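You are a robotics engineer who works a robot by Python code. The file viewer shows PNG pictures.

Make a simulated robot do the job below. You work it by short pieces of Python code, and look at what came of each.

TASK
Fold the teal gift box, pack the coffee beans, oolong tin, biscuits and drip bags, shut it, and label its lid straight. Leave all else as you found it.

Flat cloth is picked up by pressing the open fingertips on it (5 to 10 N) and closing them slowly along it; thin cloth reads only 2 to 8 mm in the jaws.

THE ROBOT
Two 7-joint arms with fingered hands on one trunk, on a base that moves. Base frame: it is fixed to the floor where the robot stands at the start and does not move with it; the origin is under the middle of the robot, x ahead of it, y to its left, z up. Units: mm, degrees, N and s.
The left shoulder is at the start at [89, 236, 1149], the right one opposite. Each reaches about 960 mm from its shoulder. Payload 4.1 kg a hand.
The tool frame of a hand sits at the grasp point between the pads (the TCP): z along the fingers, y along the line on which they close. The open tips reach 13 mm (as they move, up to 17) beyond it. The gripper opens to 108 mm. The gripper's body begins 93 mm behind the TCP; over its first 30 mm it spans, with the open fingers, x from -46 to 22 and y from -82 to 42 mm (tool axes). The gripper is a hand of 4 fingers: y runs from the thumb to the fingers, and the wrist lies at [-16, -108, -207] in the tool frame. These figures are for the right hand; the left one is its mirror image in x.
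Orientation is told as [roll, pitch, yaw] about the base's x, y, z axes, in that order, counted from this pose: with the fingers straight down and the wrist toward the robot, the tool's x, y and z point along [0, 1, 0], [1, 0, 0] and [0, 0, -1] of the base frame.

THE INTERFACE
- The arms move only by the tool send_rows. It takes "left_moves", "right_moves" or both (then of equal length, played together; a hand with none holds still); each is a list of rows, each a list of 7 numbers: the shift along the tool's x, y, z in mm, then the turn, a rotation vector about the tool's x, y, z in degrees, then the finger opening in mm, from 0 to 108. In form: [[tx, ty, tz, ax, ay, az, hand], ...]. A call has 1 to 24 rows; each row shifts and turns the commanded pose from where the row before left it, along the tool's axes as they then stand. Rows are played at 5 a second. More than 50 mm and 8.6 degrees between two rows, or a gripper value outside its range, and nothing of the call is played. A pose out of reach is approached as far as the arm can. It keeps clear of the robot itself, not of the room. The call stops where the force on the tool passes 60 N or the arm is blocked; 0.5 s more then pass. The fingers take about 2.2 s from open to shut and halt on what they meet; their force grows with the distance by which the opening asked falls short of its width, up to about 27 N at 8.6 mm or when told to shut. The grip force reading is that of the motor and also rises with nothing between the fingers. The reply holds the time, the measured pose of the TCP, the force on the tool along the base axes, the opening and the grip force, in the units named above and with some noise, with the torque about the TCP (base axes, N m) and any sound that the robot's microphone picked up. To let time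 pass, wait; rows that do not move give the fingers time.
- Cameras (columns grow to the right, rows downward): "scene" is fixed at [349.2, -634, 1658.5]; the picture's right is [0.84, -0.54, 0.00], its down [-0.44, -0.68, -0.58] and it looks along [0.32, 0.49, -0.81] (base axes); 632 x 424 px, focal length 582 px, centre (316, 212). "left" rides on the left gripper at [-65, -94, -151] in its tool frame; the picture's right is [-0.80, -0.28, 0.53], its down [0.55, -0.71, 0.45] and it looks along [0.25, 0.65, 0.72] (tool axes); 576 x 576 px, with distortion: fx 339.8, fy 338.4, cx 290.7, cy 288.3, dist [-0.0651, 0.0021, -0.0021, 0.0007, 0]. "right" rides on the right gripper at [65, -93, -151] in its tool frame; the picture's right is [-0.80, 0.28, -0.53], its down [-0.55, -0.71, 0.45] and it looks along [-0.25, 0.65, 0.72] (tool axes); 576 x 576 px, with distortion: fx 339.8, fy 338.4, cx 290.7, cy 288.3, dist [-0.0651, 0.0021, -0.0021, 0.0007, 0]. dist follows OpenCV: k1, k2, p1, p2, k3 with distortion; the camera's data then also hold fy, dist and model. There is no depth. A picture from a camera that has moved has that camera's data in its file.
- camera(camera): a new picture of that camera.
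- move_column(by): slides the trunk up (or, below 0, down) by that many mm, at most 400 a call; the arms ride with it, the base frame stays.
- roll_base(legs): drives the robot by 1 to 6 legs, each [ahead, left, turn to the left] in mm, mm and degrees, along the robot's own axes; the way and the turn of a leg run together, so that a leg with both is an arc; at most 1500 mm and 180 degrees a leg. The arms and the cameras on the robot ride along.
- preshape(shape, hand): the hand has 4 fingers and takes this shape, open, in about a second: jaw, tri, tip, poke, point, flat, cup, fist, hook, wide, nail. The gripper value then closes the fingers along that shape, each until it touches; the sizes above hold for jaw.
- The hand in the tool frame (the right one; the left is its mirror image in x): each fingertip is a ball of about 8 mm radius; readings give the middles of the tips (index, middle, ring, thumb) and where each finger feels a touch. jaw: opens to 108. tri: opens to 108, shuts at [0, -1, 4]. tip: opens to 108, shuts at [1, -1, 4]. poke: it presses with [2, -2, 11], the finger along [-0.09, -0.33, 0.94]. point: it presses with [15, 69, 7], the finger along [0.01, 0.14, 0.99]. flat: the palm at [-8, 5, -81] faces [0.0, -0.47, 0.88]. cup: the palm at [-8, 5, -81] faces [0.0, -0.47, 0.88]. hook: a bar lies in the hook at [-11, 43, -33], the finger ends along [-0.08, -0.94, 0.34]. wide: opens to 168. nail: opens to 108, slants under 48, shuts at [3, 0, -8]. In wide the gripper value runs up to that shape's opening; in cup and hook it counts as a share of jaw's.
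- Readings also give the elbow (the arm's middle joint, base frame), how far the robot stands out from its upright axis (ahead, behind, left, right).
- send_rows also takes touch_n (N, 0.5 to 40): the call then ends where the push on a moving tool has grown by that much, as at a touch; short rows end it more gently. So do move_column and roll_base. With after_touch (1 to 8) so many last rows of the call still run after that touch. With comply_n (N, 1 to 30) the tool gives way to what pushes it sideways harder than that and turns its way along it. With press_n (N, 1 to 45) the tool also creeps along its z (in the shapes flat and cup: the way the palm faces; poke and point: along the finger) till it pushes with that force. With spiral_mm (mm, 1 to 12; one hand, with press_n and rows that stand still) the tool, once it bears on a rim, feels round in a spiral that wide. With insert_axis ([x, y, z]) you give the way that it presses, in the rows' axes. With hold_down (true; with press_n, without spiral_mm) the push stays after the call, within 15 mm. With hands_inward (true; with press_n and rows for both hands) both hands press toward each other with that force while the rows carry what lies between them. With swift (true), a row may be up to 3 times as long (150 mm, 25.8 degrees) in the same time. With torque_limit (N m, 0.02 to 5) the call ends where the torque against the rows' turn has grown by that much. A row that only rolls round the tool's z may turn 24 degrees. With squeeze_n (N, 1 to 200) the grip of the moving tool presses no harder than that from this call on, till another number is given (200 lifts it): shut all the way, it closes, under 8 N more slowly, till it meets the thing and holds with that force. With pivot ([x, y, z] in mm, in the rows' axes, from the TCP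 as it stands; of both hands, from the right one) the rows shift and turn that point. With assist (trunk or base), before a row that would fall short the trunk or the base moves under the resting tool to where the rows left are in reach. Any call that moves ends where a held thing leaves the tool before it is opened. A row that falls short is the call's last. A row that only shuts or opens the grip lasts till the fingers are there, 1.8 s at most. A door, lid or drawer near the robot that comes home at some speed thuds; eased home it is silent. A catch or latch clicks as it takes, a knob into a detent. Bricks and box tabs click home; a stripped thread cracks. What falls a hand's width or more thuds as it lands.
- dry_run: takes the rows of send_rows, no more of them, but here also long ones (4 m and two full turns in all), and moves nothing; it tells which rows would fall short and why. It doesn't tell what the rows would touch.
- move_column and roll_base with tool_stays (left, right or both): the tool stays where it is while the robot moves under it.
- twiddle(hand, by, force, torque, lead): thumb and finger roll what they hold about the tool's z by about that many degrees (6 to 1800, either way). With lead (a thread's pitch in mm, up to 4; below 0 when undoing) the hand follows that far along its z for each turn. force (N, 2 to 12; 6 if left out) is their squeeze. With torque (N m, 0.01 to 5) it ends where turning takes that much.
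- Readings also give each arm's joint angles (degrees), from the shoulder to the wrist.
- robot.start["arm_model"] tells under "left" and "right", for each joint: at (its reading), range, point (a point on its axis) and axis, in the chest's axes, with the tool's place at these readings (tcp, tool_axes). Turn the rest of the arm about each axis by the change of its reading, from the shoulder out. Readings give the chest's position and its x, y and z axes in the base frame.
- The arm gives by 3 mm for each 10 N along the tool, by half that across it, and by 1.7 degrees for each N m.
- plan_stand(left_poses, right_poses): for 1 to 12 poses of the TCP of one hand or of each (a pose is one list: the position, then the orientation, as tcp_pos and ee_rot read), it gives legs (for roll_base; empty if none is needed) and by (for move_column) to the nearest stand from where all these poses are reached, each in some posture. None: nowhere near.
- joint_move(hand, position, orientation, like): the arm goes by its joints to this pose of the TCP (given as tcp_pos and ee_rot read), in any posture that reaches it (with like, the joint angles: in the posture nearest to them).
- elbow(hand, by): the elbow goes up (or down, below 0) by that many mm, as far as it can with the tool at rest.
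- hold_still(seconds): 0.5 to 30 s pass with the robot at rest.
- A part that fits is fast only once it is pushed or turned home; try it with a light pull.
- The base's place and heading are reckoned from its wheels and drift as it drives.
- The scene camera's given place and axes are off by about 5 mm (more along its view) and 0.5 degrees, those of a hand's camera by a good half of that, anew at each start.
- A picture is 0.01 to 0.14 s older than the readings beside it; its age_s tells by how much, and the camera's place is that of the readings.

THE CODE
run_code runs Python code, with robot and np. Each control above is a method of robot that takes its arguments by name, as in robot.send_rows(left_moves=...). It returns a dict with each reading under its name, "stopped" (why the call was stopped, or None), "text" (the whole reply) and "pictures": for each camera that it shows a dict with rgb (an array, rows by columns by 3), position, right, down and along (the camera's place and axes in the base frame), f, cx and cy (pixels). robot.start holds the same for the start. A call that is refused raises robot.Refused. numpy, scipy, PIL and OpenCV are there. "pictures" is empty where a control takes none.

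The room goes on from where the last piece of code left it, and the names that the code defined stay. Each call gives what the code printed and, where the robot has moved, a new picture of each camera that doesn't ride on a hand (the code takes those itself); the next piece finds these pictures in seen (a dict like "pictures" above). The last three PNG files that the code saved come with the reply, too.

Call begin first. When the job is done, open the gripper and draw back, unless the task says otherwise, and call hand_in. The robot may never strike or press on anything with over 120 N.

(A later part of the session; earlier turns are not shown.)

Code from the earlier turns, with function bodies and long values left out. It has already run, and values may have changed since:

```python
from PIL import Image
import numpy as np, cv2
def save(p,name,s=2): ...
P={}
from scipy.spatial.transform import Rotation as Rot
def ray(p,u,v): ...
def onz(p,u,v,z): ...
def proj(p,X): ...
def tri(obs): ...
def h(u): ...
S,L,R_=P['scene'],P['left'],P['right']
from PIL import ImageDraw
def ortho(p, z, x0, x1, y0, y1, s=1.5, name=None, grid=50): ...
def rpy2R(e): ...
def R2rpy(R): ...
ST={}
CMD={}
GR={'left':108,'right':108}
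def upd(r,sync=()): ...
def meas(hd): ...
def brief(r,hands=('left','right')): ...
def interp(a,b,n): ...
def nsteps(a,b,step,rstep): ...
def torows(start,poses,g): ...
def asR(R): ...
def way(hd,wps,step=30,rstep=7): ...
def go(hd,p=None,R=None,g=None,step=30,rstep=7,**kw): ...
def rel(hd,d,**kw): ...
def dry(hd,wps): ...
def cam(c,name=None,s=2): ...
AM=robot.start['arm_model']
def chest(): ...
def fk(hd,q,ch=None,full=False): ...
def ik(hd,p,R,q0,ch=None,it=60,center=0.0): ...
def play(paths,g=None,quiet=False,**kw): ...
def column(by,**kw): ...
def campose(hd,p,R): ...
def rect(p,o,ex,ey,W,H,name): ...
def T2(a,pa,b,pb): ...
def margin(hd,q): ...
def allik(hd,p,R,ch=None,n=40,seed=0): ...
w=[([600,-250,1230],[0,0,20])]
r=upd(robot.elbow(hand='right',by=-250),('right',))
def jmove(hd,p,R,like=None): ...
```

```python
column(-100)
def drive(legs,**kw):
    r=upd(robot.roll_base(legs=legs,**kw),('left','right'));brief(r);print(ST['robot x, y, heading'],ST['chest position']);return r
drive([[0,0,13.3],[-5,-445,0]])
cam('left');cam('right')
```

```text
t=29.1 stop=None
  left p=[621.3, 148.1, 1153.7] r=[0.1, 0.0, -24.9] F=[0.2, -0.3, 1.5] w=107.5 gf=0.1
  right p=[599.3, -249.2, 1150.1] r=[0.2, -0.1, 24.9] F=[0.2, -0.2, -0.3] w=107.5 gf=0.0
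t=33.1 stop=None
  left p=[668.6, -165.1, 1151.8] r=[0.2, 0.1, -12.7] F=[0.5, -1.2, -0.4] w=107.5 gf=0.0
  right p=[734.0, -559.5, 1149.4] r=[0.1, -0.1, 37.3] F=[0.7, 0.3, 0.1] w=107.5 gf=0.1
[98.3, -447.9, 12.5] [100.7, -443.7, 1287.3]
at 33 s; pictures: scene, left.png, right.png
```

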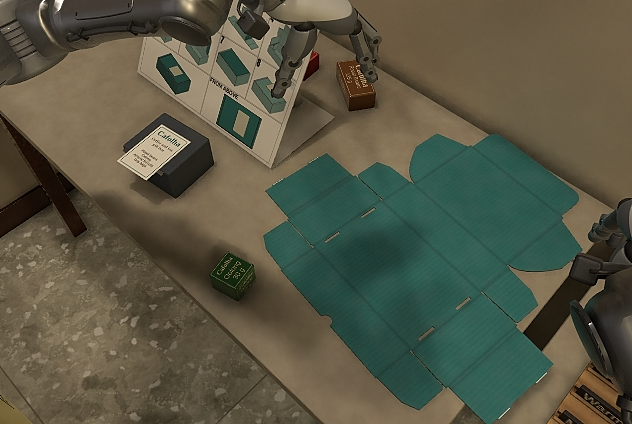

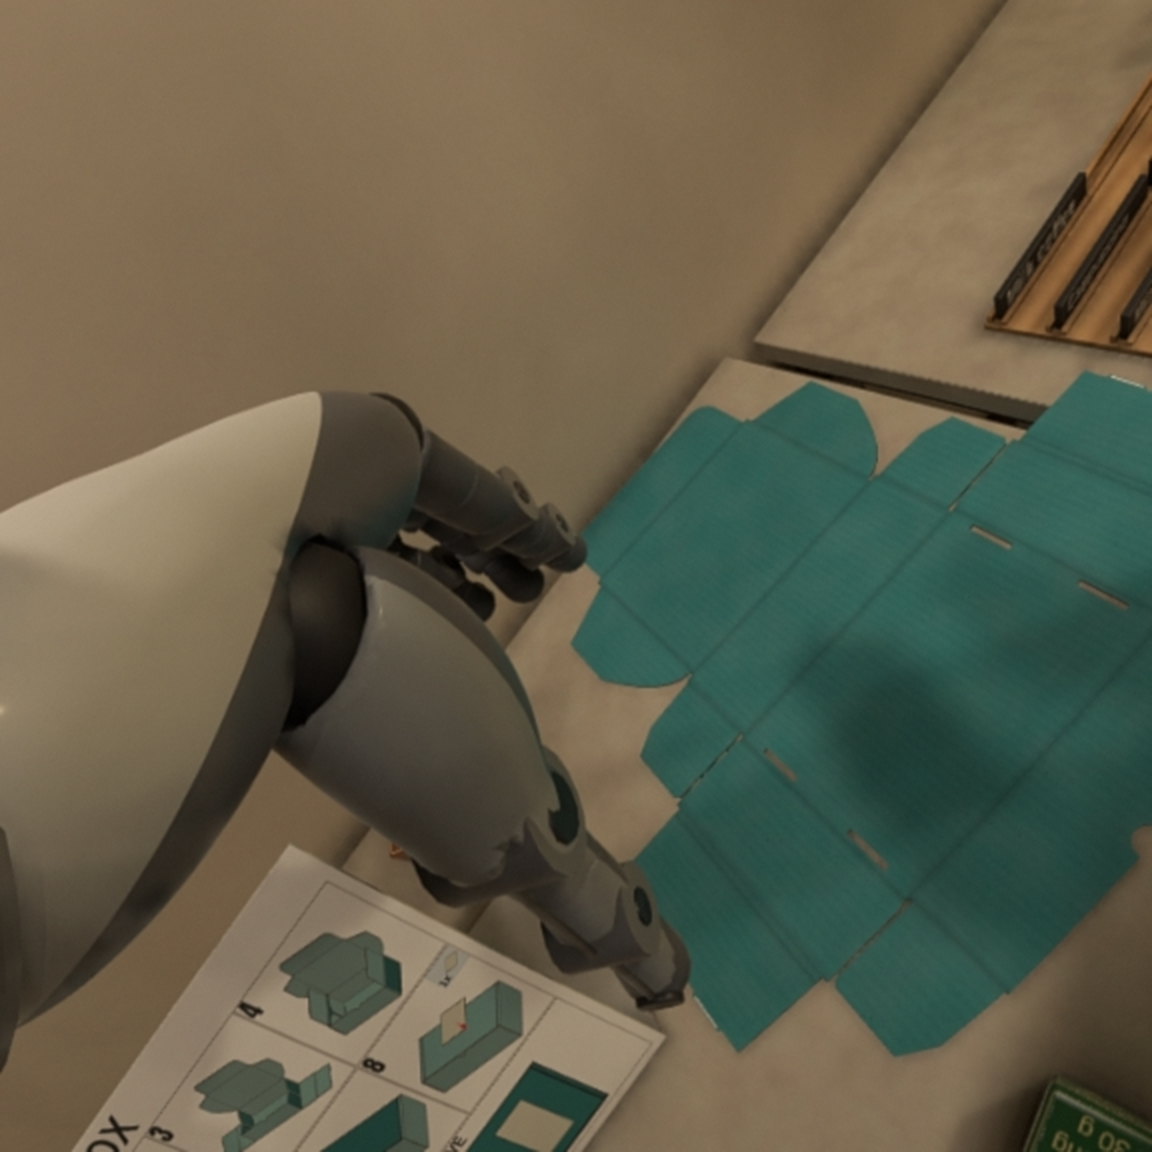

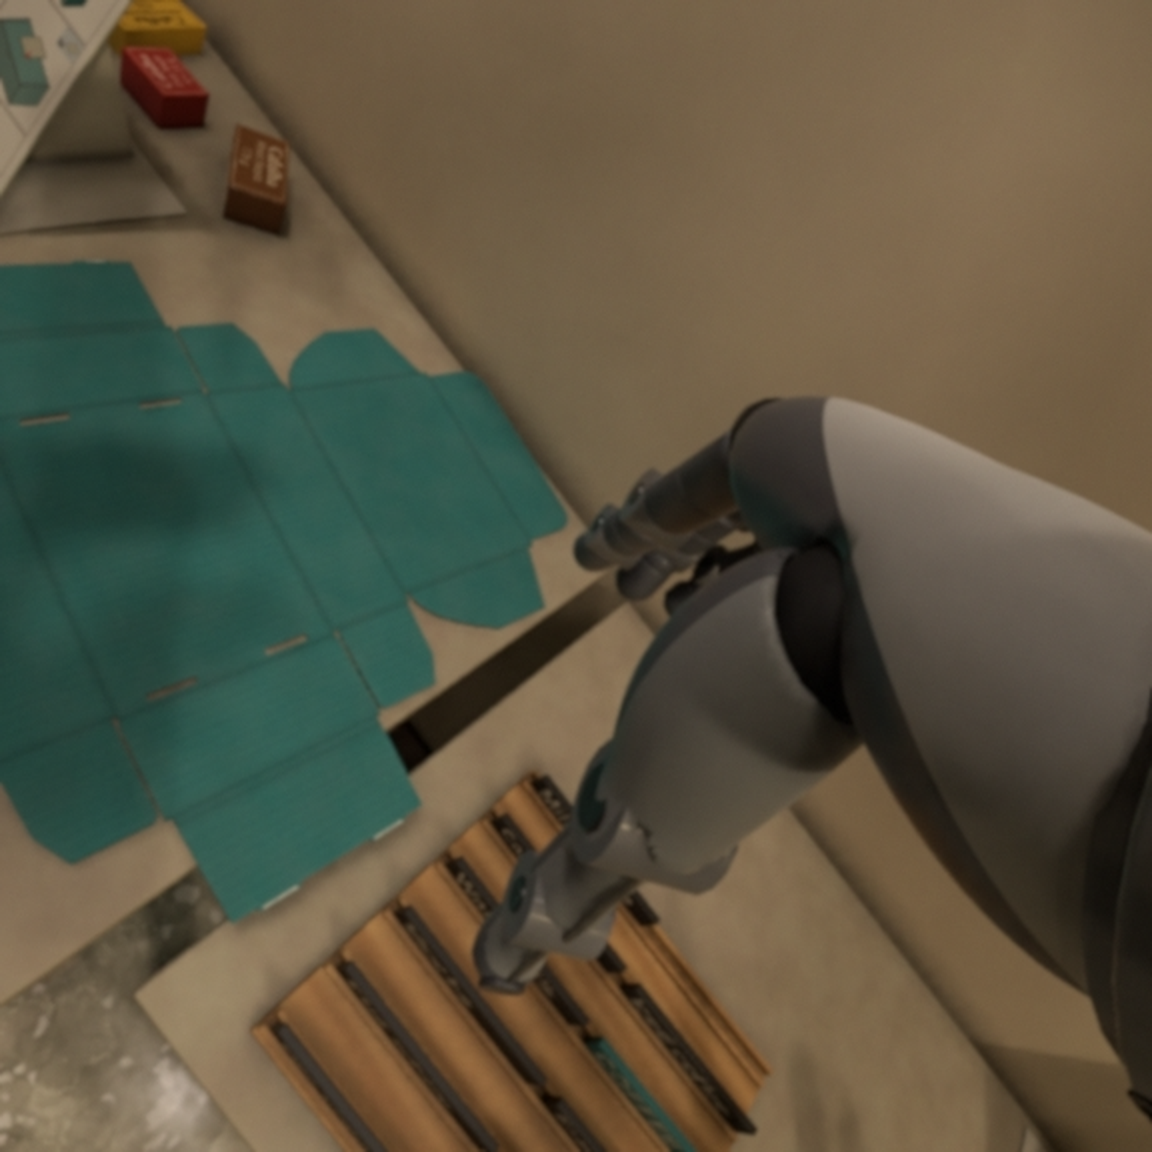

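```python
def Rz(a): return Rot.from_euler('z',a,degrees=True).as_matrix()
def Rx(a): return Rot.from_euler('x',a,degrees=True).as_matrix()
def Ry(a): return Rot.from_euler('y',a,degrees=True).as_matrix()
def inframe(p,F):
    o,R=F; d=dict(p); d['position']=R.T@(np.array(p['position'])-o)
    for k in('right','down','along'): d[k]=R.T@np.array(p[k])
    return d
L3,R3=P['left'],P['right']
for l,r in [((726,357),(586,548)),((810,382),(544,607)),((571,644),(378,329)),((641,755),(236,323)),((952,511),(337,634)),((742,737),(206,391)),((1086,372),(420,804)),((755,343),(648,622))]:
    print(T2(L3,l,R3,r))
BF=(np.array([740,-286,783.]),Rz(5.3))
ortho(inframe(L3,BF),1,-180,400,-300,300,2,'o1.png')
ortho(inframe(R3,BF),1,-180,400,-300,300,2,'o2.png')
ortho(inframe(S,BF),1,-180,400,-300,300,2,'o3.png')
```

```text
(array([1103.2, -402.6,  817.2]), [6.3, 6.3])
(array([1040.3, -440.1,  779. ]), [0.4, 0.4])
(array([1015.4,  -80.4,  772.9]), [2.7, 2.7])
(array([863.8, -75.9, 776.1]), [2.9, 2.9])
(array([ 833.9, -404.9,  777.3]), [2.2, 2.2])
(array([ 812.1, -155.2,  777.7]), [2.3, 2.3])
(array([ 836.2, -557.3,  784.6]), [1.1, 1.1])
(array([1231.8, -485.5,  702.5]), [6.0, 6.0])
at 33 s; pictures: o1.png, o2.png, o3.png
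```

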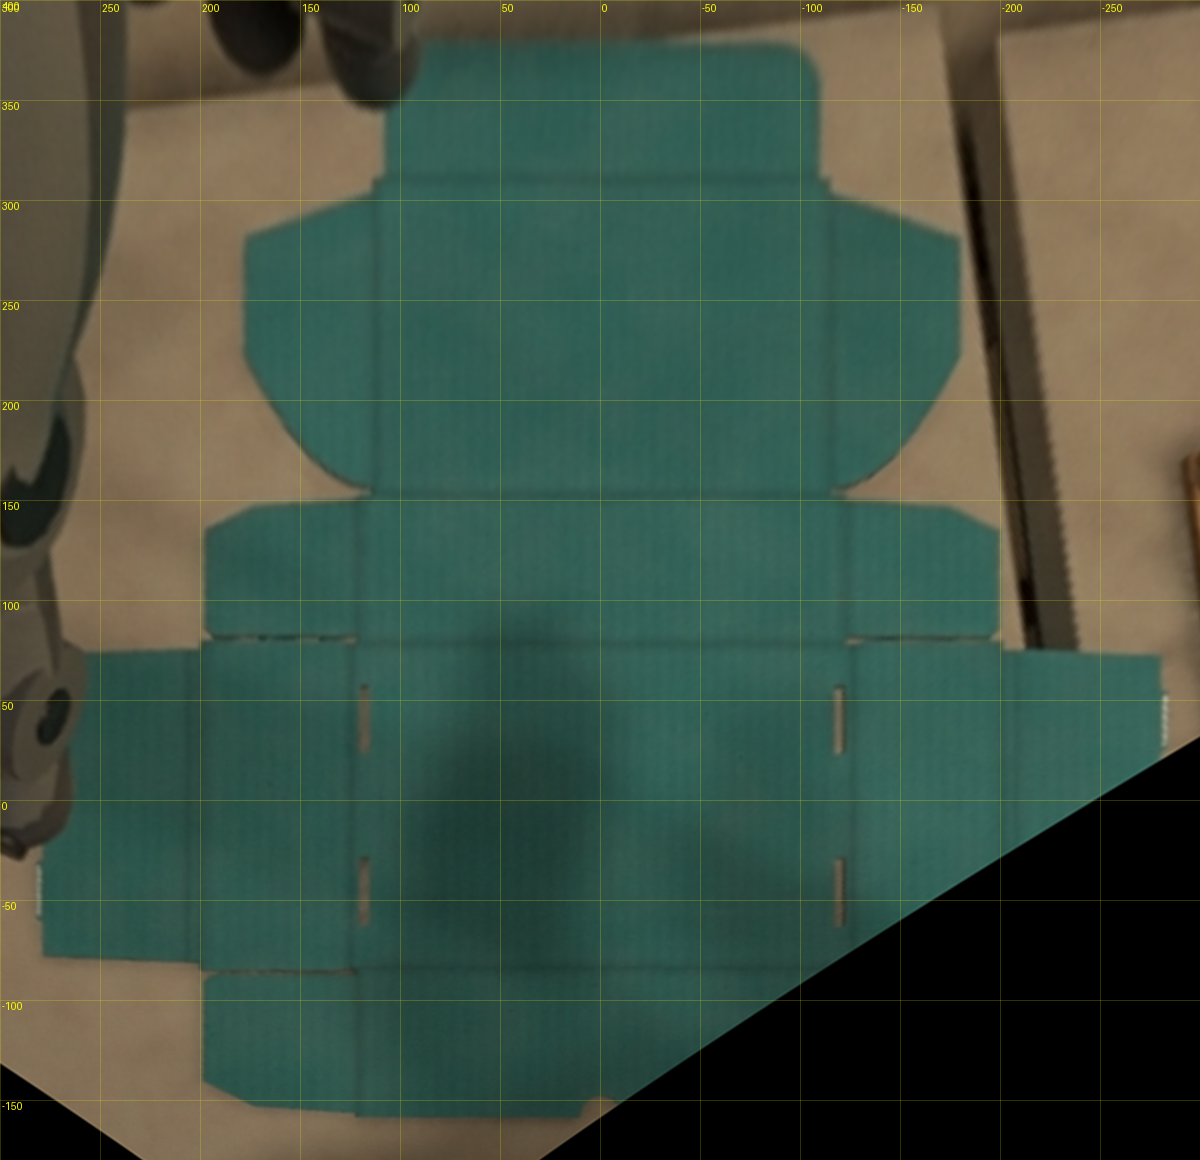

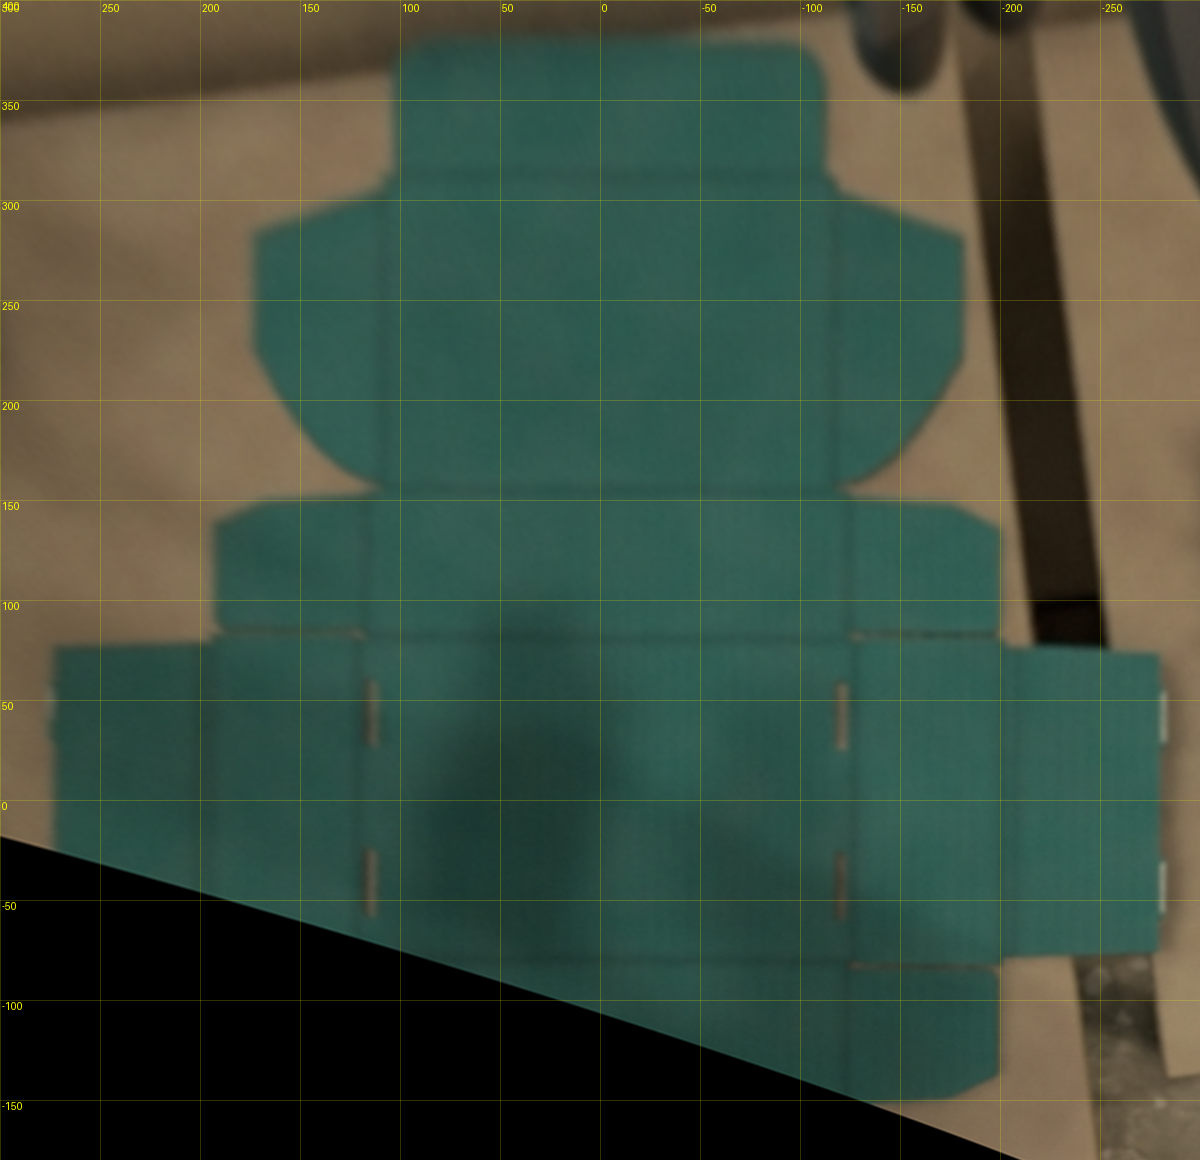

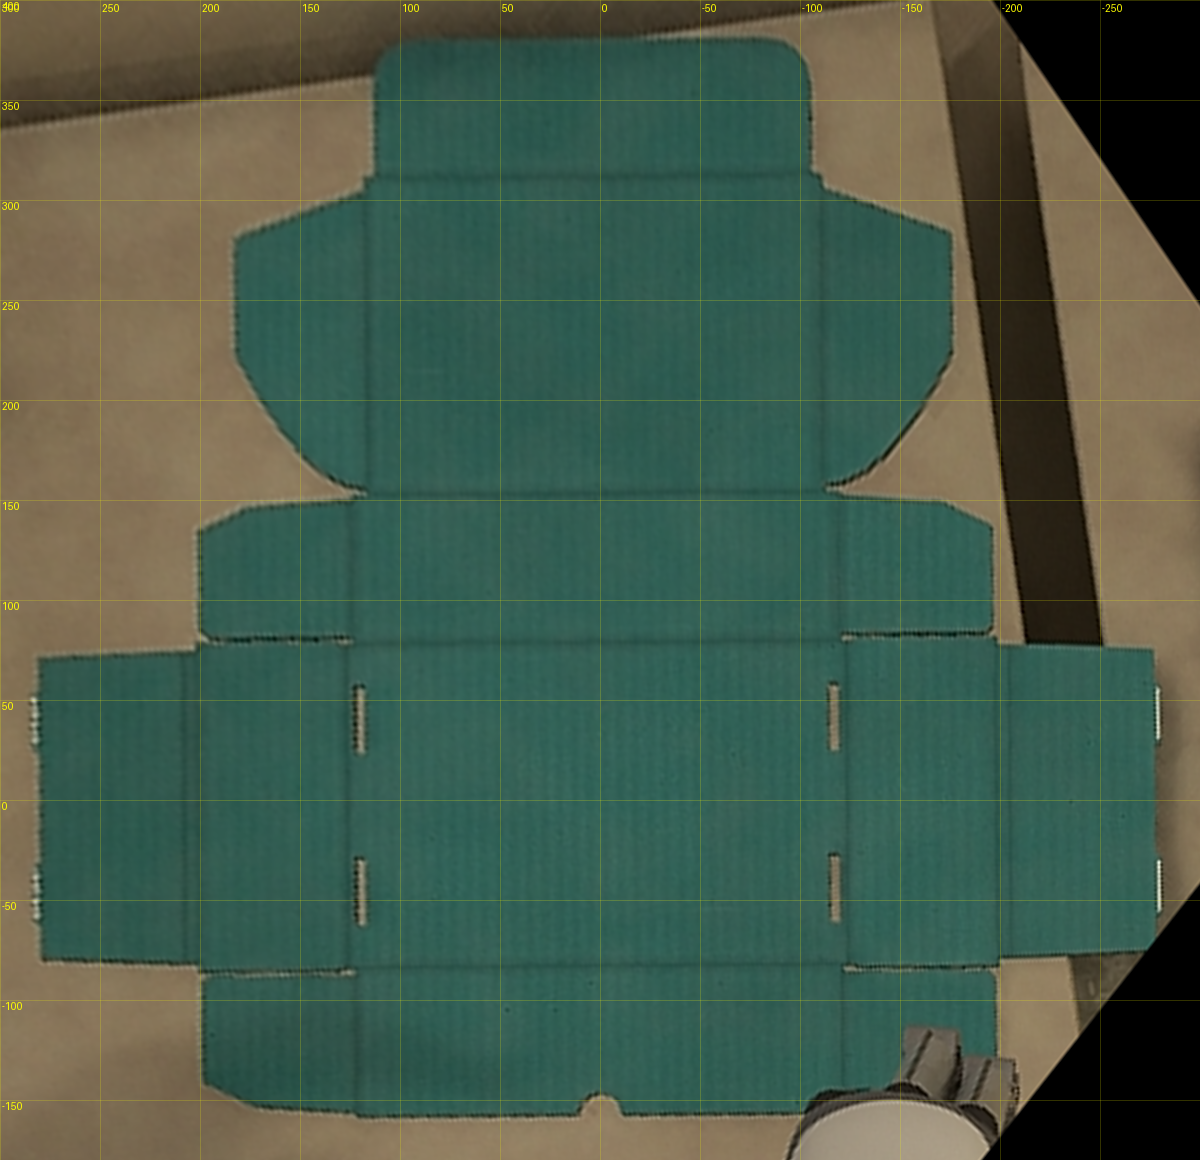

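```python
def shape(hd,s):
    r=upd(robot.preshape(shape=s,hand=hd)); GR[hd]=168 if s=='wide' else 108; print(hd,s,r[hd+'_fingertips'],r[hd+'_gripper_width']); return r
def grip(hd,g,n=1,**kw): 
    r=play({hd:[CMD[hd]]*n},{hd:g},quiet=True,**kw); print(hd,'grip',g,'->',r[hd+'_gripper_width'],r[hd+'_grip_force'],r[hd+'_fingertips']); return r
def crop(p,box,s=4):
    im=Image.fromarray(p['rgb']).crop(box); return im.resize((int(im.width*s),int(im.height*s)),Image.BICUBIC)
def cropat(p,X,half=70,s=5):
    u,v=proj(p,X)[0]; return crop(p,(int(u-half),int(v-half),int(u+half),int(v+half)),s)
def sheet(ims,name,cols=2):
    w=max(i.width for i in ims);hh=max(i.height for i in ims);rows=(len(ims)+cols-1)//cols
    I=Image.new('RGB',(w*cols,hh*rows))
    for k,i in enumerate(ims): I.paste(i,((k%cols)*w,(k//cols)*hh))
    I.save(name)
go('right',[740,-440,1130],[0,0,13],quiet=True)
go('left',[640,-200,1080],[0,-10,-15],quiet=True)
ims=[];ims2=[]
shape('right','nail');shape('left','nail')
for g in (108,48,30,0):
    grip('right',g);grip('left',g)
    p=cam('left',False); ims.append(cropat(p,CMD['right'][0]+[0,0,30],100,3.5)); ims2.append(crop(p,(180,220,440,520),2.5))
sheet(ims,'a.png');sheet(ims2,'b.png');save(p,'left.png')
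```

```text
right nail [[0.3, 60.0, 2.4], [-10.0, -2.7, -49.2], [-26.5, -8.2, -54.8], [-6.4, -61.0, 2.0]] 102.7
left nail [[-0.1, 61.7, 3.0], [10.2, -3.6, -49.2], [27.2, -7.7, -55.0], [6.9, -60.8, 1.5]] 100.9
right grip 108 -> 101.8 0.0 [[0.3, 61.3, 3.3], [-10.1, -3.8, -50.3], [-26.5, -8.5, -60.1], [-6.4, -61.0, 2.0]]
left grip 108 -> 105.7 0.1 [[-0.1, 61.7, 3.0], [10.4, -3.6, -50.7], [26.8, -7.7, -59.7], [6.9, -60.8, 1.5]]
right grip 48 -> 48.0 0.1 [[-0.2, 31.9, -7.9], [-9.9, -4.3, -51.3], [-27.0, -8.2, -58.4], [-2.3, -32.5, -9.3]]
left grip 48 -> 48.1 0.1 [[-0.1, 30.5, -7.6], [10.4, -3.6, -50.7], [26.8, -8.0, -58.9], [1.8, -32.2, -9.0]]
right grip 30 -> 28.4 0.1 [[2.1, 21.3, -7.6], [-9.1, -3.6, -52.0], [-27.1, -8.4, -60.2], [-0.4, -22.0, -9.0]]
left grip 30 -> 27.7 0.1 [[-2.5, 19.9, -7.7], [10.2, -4.0, -51.1], [27.5, -7.3, -61.1], [-0.4, -20.3, -8.8]]
right grip 0 -> 0.0 26.5 [[4.1, 5.1, -8.6], [-8.4, -4.9, -54.0], [-27.1, -8.0, -62.1], [3.0, -3.9, -9.7]]
left grip 0 -> 0.0 27.0 [[-3.5, 6.0, -7.9], [9.1, -3.9, -53.4], [25.8, -8.5, -62.6], [-3.5, -5.1, -9.3]]
at 50 s; pictures: scene, a.png, b.png, left.png
```

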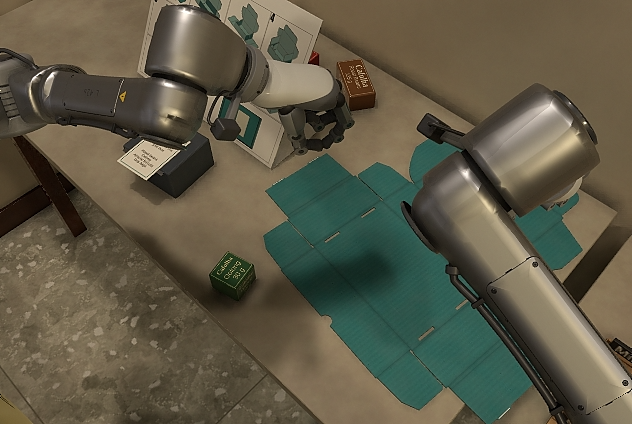

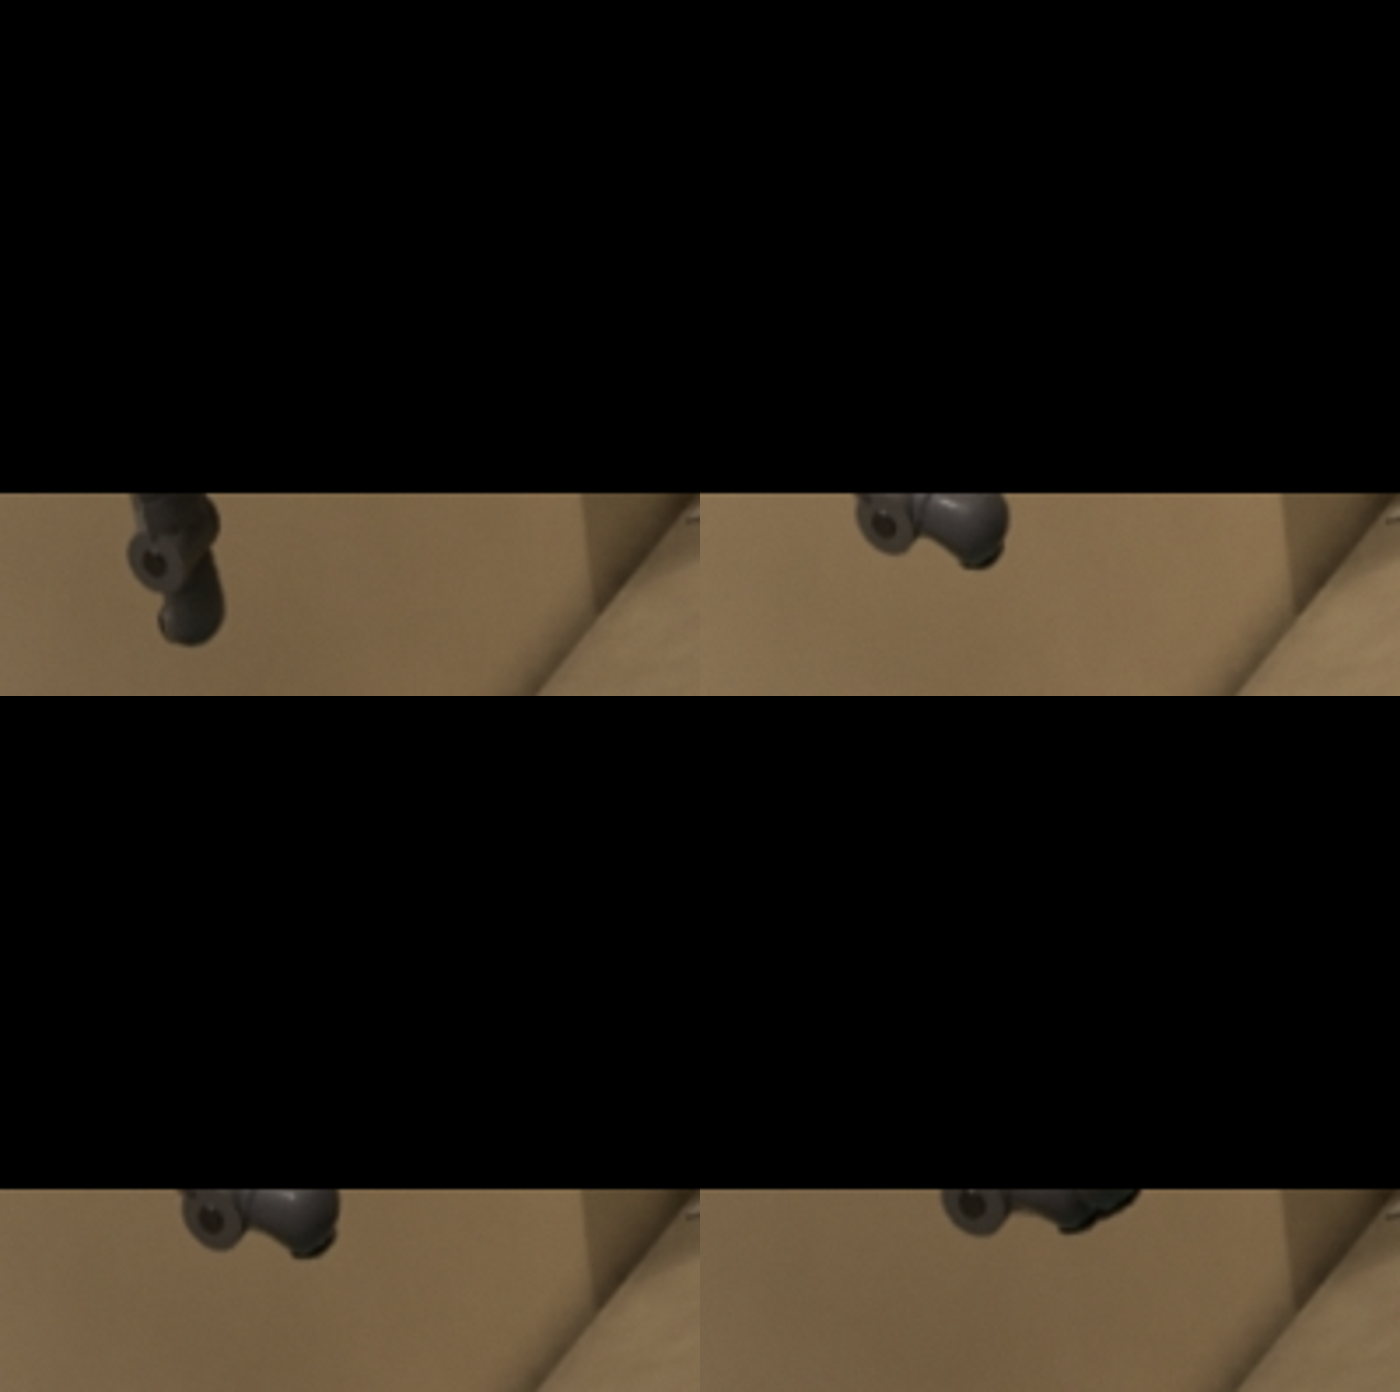

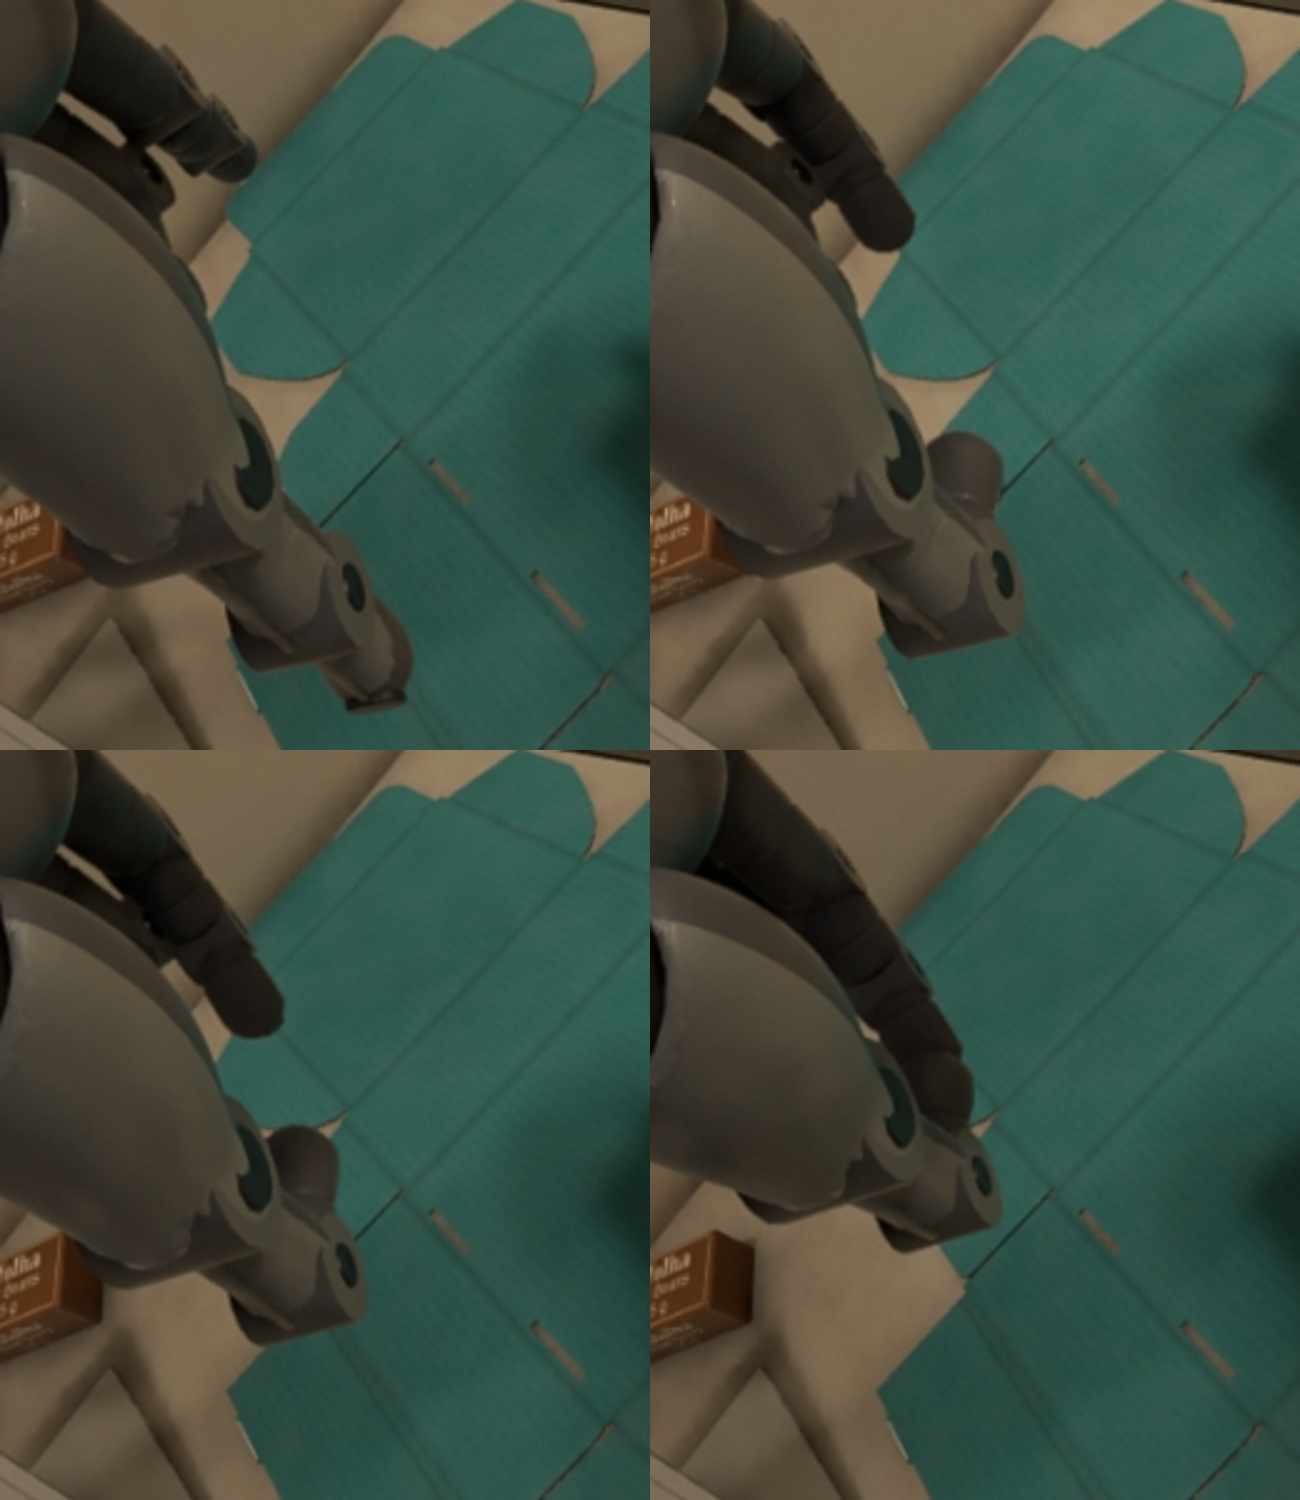

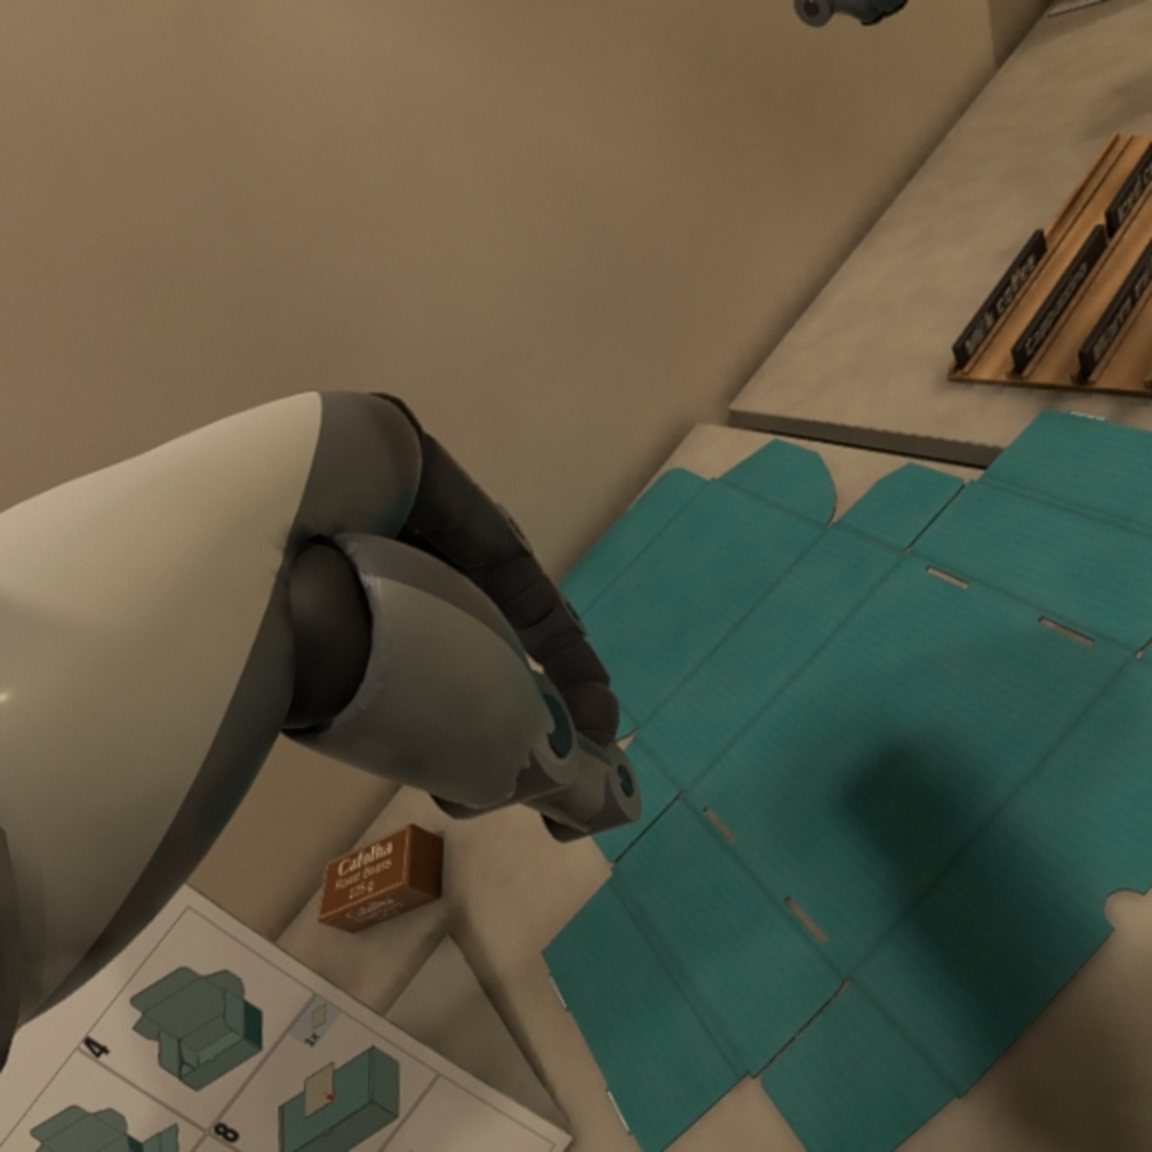

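```python
grip('right',48);grip('left',48)
w=[([680,-230,1020],[0,-30,-35])]
r=dry('left',w); r2=dry('right',[([700,-430,1000],[0,0,30])])
if 'every row' in r['text'] and 'every row' in r2['text']:
    go('right',[700,-430,1000],[0,0,30]); go('left',*w[0])
    p=cam('left')
```

```text
right grip 48 -> 47.8 0.0 [[1.2, 31.2, -7.3], [-9.3, -4.0, -51.2], [-27.2, -7.2, -59.6], [-2.3, -31.4, -8.6]]
left grip 48 -> 47.0 0.1 [[0.3, 31.8, -7.5], [8.5, -3.8, -51.1], [26.9, -7.5, -60.0], [2.4, -31.7, -9.4]]
every row is in reach
left fingertips at the last pose, as now bent (base frame): [[701.0, -244.0, 1043.0], [663.0, -206.0, 1062.0], [667.0, -187.0, 1068.0], [656.0, -210.0, 1012.0]]
every row is in reach
right fingertips at the last pose, as now bent (base frame): [[726.0, -413.0, 1008.0], [701.0, -439.0, 1052.0], [707.0, -456.0, 1061.0], [673.0, -447.0, 1010.0]]
t=54.4 stop=None
  right p=[700.9, -431.0, 1001.5] r=[-0.3, 0.1, 29.8] F=[-0.6, -0.4, -0.4] w=47.8 gf=0.2
  > right joints allow a turn about the tool's z of: [100.0, -230.0]
t=56.0 stop=None
  left p=[681.9, -229.3, 1020.8] r=[-0.1, -30.0, -34.9] F=[0.4, -0.4, 0.1] w=47.1 gf=0.0
  > left joints allow a turn about the tool's z of: [30.0, -110.0]
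at 56 s; pictures: scene, left.png
```

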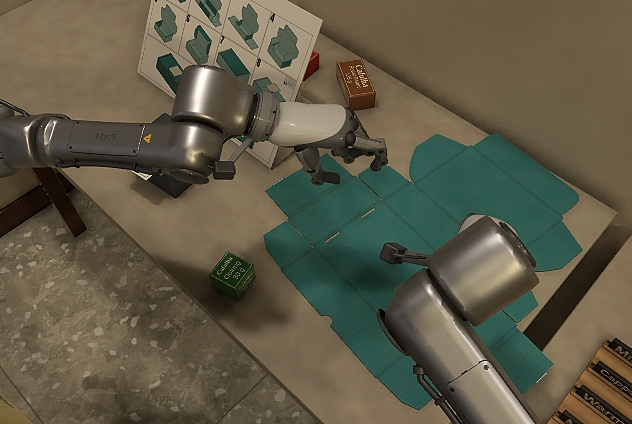

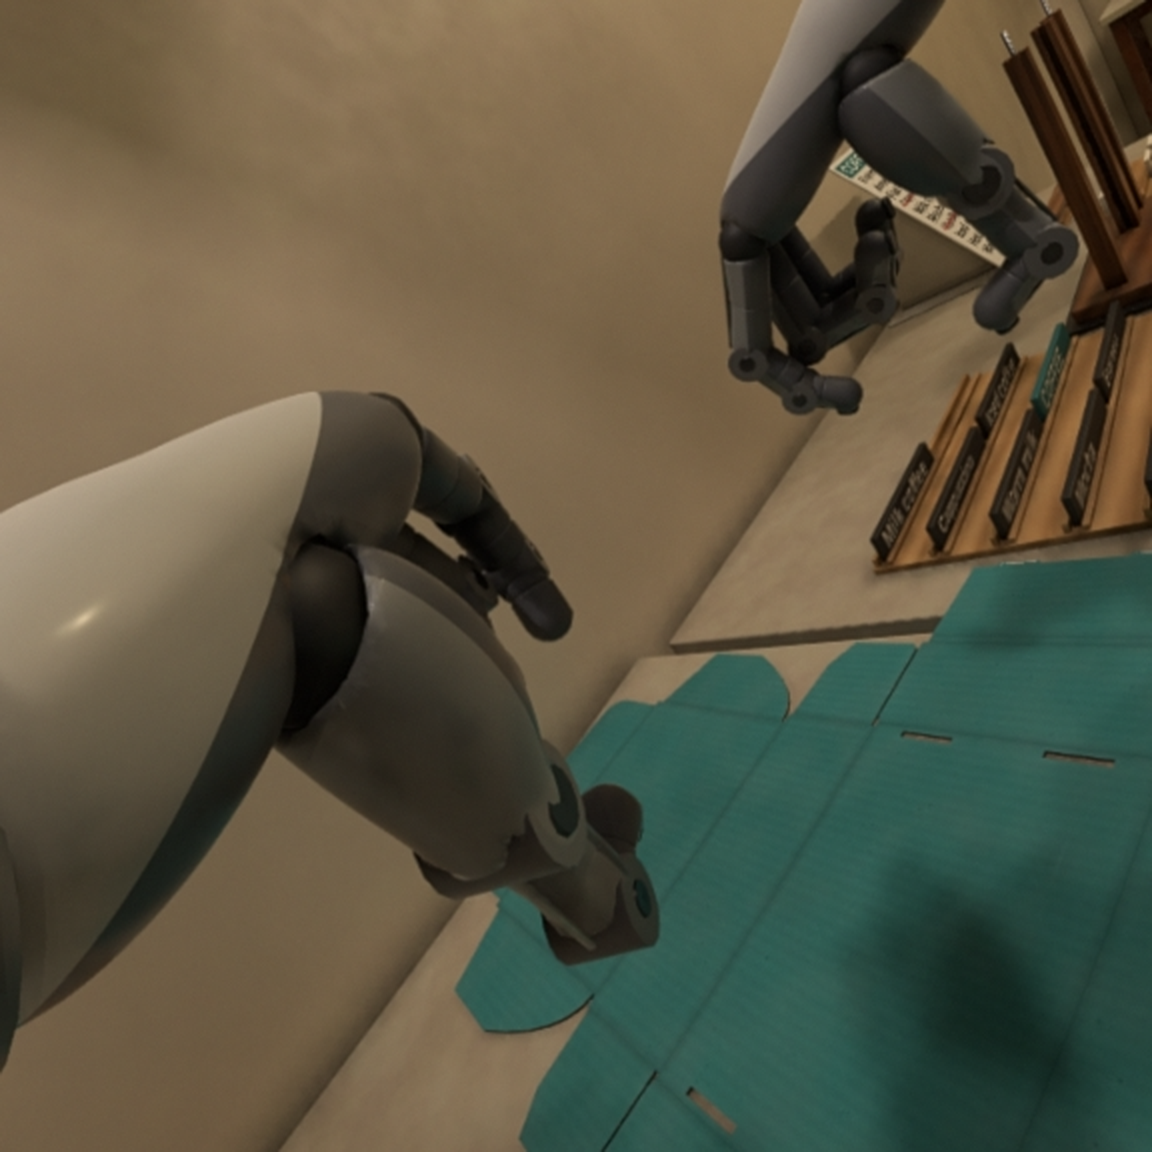

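```python
go('right',[700,-430,940],[0,0,30],quiet=True)
def side(p,lab,s=2.2):
    o,R=meas('right')
    F=(o,np.stack([-R[:,2],R[:,1],R[:,0]],1))
    I=ortho(inframe(p,F),0,-30,240,-150,140,s,None,20); ImageDraw.Draw(I).text((40,30),lab,fill='white'); return I
ims=[]
for sh,g in [('nail',48),('nail',16),('jaw',108),('jaw',20),('poke',None),('point',None),('flat',None),('wide',168),('hook',108),('tip',20),('jaw',70),('cup',108)]:
    shape('right',sh)
    if g is not None: grip('right',g)
    else: upd(robot.hold_still(seconds=0.6)); print(ST['right_fingertips'])
    ims.append(side(cam('left',False),sh+str(g)))
sheet(ims[:4],'a.png');sheet(ims[4:8],'b.png');sheet(ims[8:],'c.png')
```

```text
right nail [[-0.2, 52.1, 4.5], [-9.3, -4.0, -51.2], [-27.2, -7.2, -59.6], [-5.8, -53.2, 3.0]] 89.4
right grip 48 -> 48.8 0.0 [[0.1, 30.6, -8.3], [-8.5, -4.9, -51.4], [-27.2, -7.2, -59.6], [-1.7, -31.8, -8.9]]
right nail [[0.2, 53.8, 3.8], [-8.5, -4.9, -51.4], [-27.2, -7.2, -59.6], [-5.6, -50.7, 2.6]] 91.4
right grip 16 -> 15.9 0.0 [[2.3, 14.9, -7.7], [-9.3, -4.0, -50.8], [-27.2, -7.9, -60.1], [0.9, -17.0, -9.1]]
right jaw [[8.0, 60.4, 4.1], [-11.2, 55.9, 3.1], [-27.6, 56.8, 1.0], [-7.1, -59.3, 3.1]] 102.5
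right grip 108 -> 105.7 0.1 [[8.0, 58.7, 4.2], [-10.0, 62.2, 3.9], [-28.0, 61.9, 0.0], [-6.1, -60.6, 1.8]]
right jaw [[8.0, 58.7, 4.2], [-10.0, 62.2, 3.9], [-28.0, 61.9, 0.0], [-6.1, -60.6, 1.8]] 105.7
right grip 20 -> 21.0 0.2 [[7.1, 14.3, 2.7], [-9.6, 14.6, 2.8], [-27.9, 17.6, -0.2], [0.8, -12.9, 1.0]]
right poke [[3.6, 4.3, 4.8], [-9.7, -3.7, -48.3], [-27.4, -7.5, -57.6], [5.8, -2.9, -40.6]] 0.0
[[2.6, 0.1, 3.0], [-9.4, -4.3, -50.6], [-27.0, -8.7, -60.4], [4.9, -2.6, -42.2]]
right point [[13.7, 64.9, 2.4], [-9.5, -9.0, -54.9], [-27.1, -12.2, -61.6], [9.9, 35.5, -29.6]] 0.0
[[14.9, 63.2, 3.3], [-11.0, -7.8, -58.8], [-25.5, -10.8, -66.2], [10.5, 33.6, -27.6]]
right flat [[12.4, 98.8, -20.7], [-11.5, 105.3, -12.0], [-33.6, 96.1, -16.5], [13.5, 51.4, -28.4]] 0.0
[[11.8, 100.1, -21.0], [-12.0, 115.0, -21.2], [-35.7, 105.3, -26.3], [14.0, 52.9, -30.3]]
right wide [[8.8, 92.6, -19.3], [-10.7, 94.4, -18.6], [-27.3, 92.8, -21.8], [-11.0, -84.5, -11.5]] 157.4
right grip 168 -> 168.0 0.1 [[8.9, 92.0, -19.9], [-10.1, 91.5, -19.0], [-28.6, 92.2, -22.8], [-10.8, -90.3, -15.8]]
right hook [[8.7, 50.0, -12.5], [-11.1, 42.0, -11.5], [-31.0, 37.7, -15.0], [12.3, 43.6, -19.7]] 39.9
right grip 108 -> 39.8 0.0 [[9.5, 50.7, -13.4], [-11.0, 39.9, -11.2], [-31.3, 33.4, -17.0], [12.7, 44.5, -21.3]]
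right tip [[-0.6, 59.1, 3.5], [-8.4, -3.3, -48.7], [-27.5, -6.0, -54.6], [-7.2, -58.0, 2.4]] 99.5
right grip 20 -> 17.5 0.1 [[0.0, 16.8, 4.7], [-9.0, -3.7, -51.5], [-27.3, -6.8, -59.5], [-1.0, -18.9, 4.4]]
right jaw [[7.6, 57.5, 5.4], [-8.4, 56.6, 3.1], [-27.8, 54.9, 1.7], [-6.9, -60.0, 1.8]] 102.9
right grip 70 -> 70.6 0.0 [[8.8, 42.7, 4.2], [-9.6, 42.2, 4.4], [-28.7, 43.1, 0.1], [-5.5, -43.2, 2.6]]
right cup [[19.6, 103.5, -26.9], [-9.5, 115.9, -23.0], [-39.8, 106.1, -27.2], [9.7, 34.9, -12.6]] 55.0
right grip 108 -> 60.0 0.0 [[20.9, 107.9, -30.0], [-10.0, 117.6, -22.5], [-41.0, 109.4, -29.9], [10.0, 36.7, -15.4]]
at 83 s; pictures: scene, a.png, b.png, c.png
```

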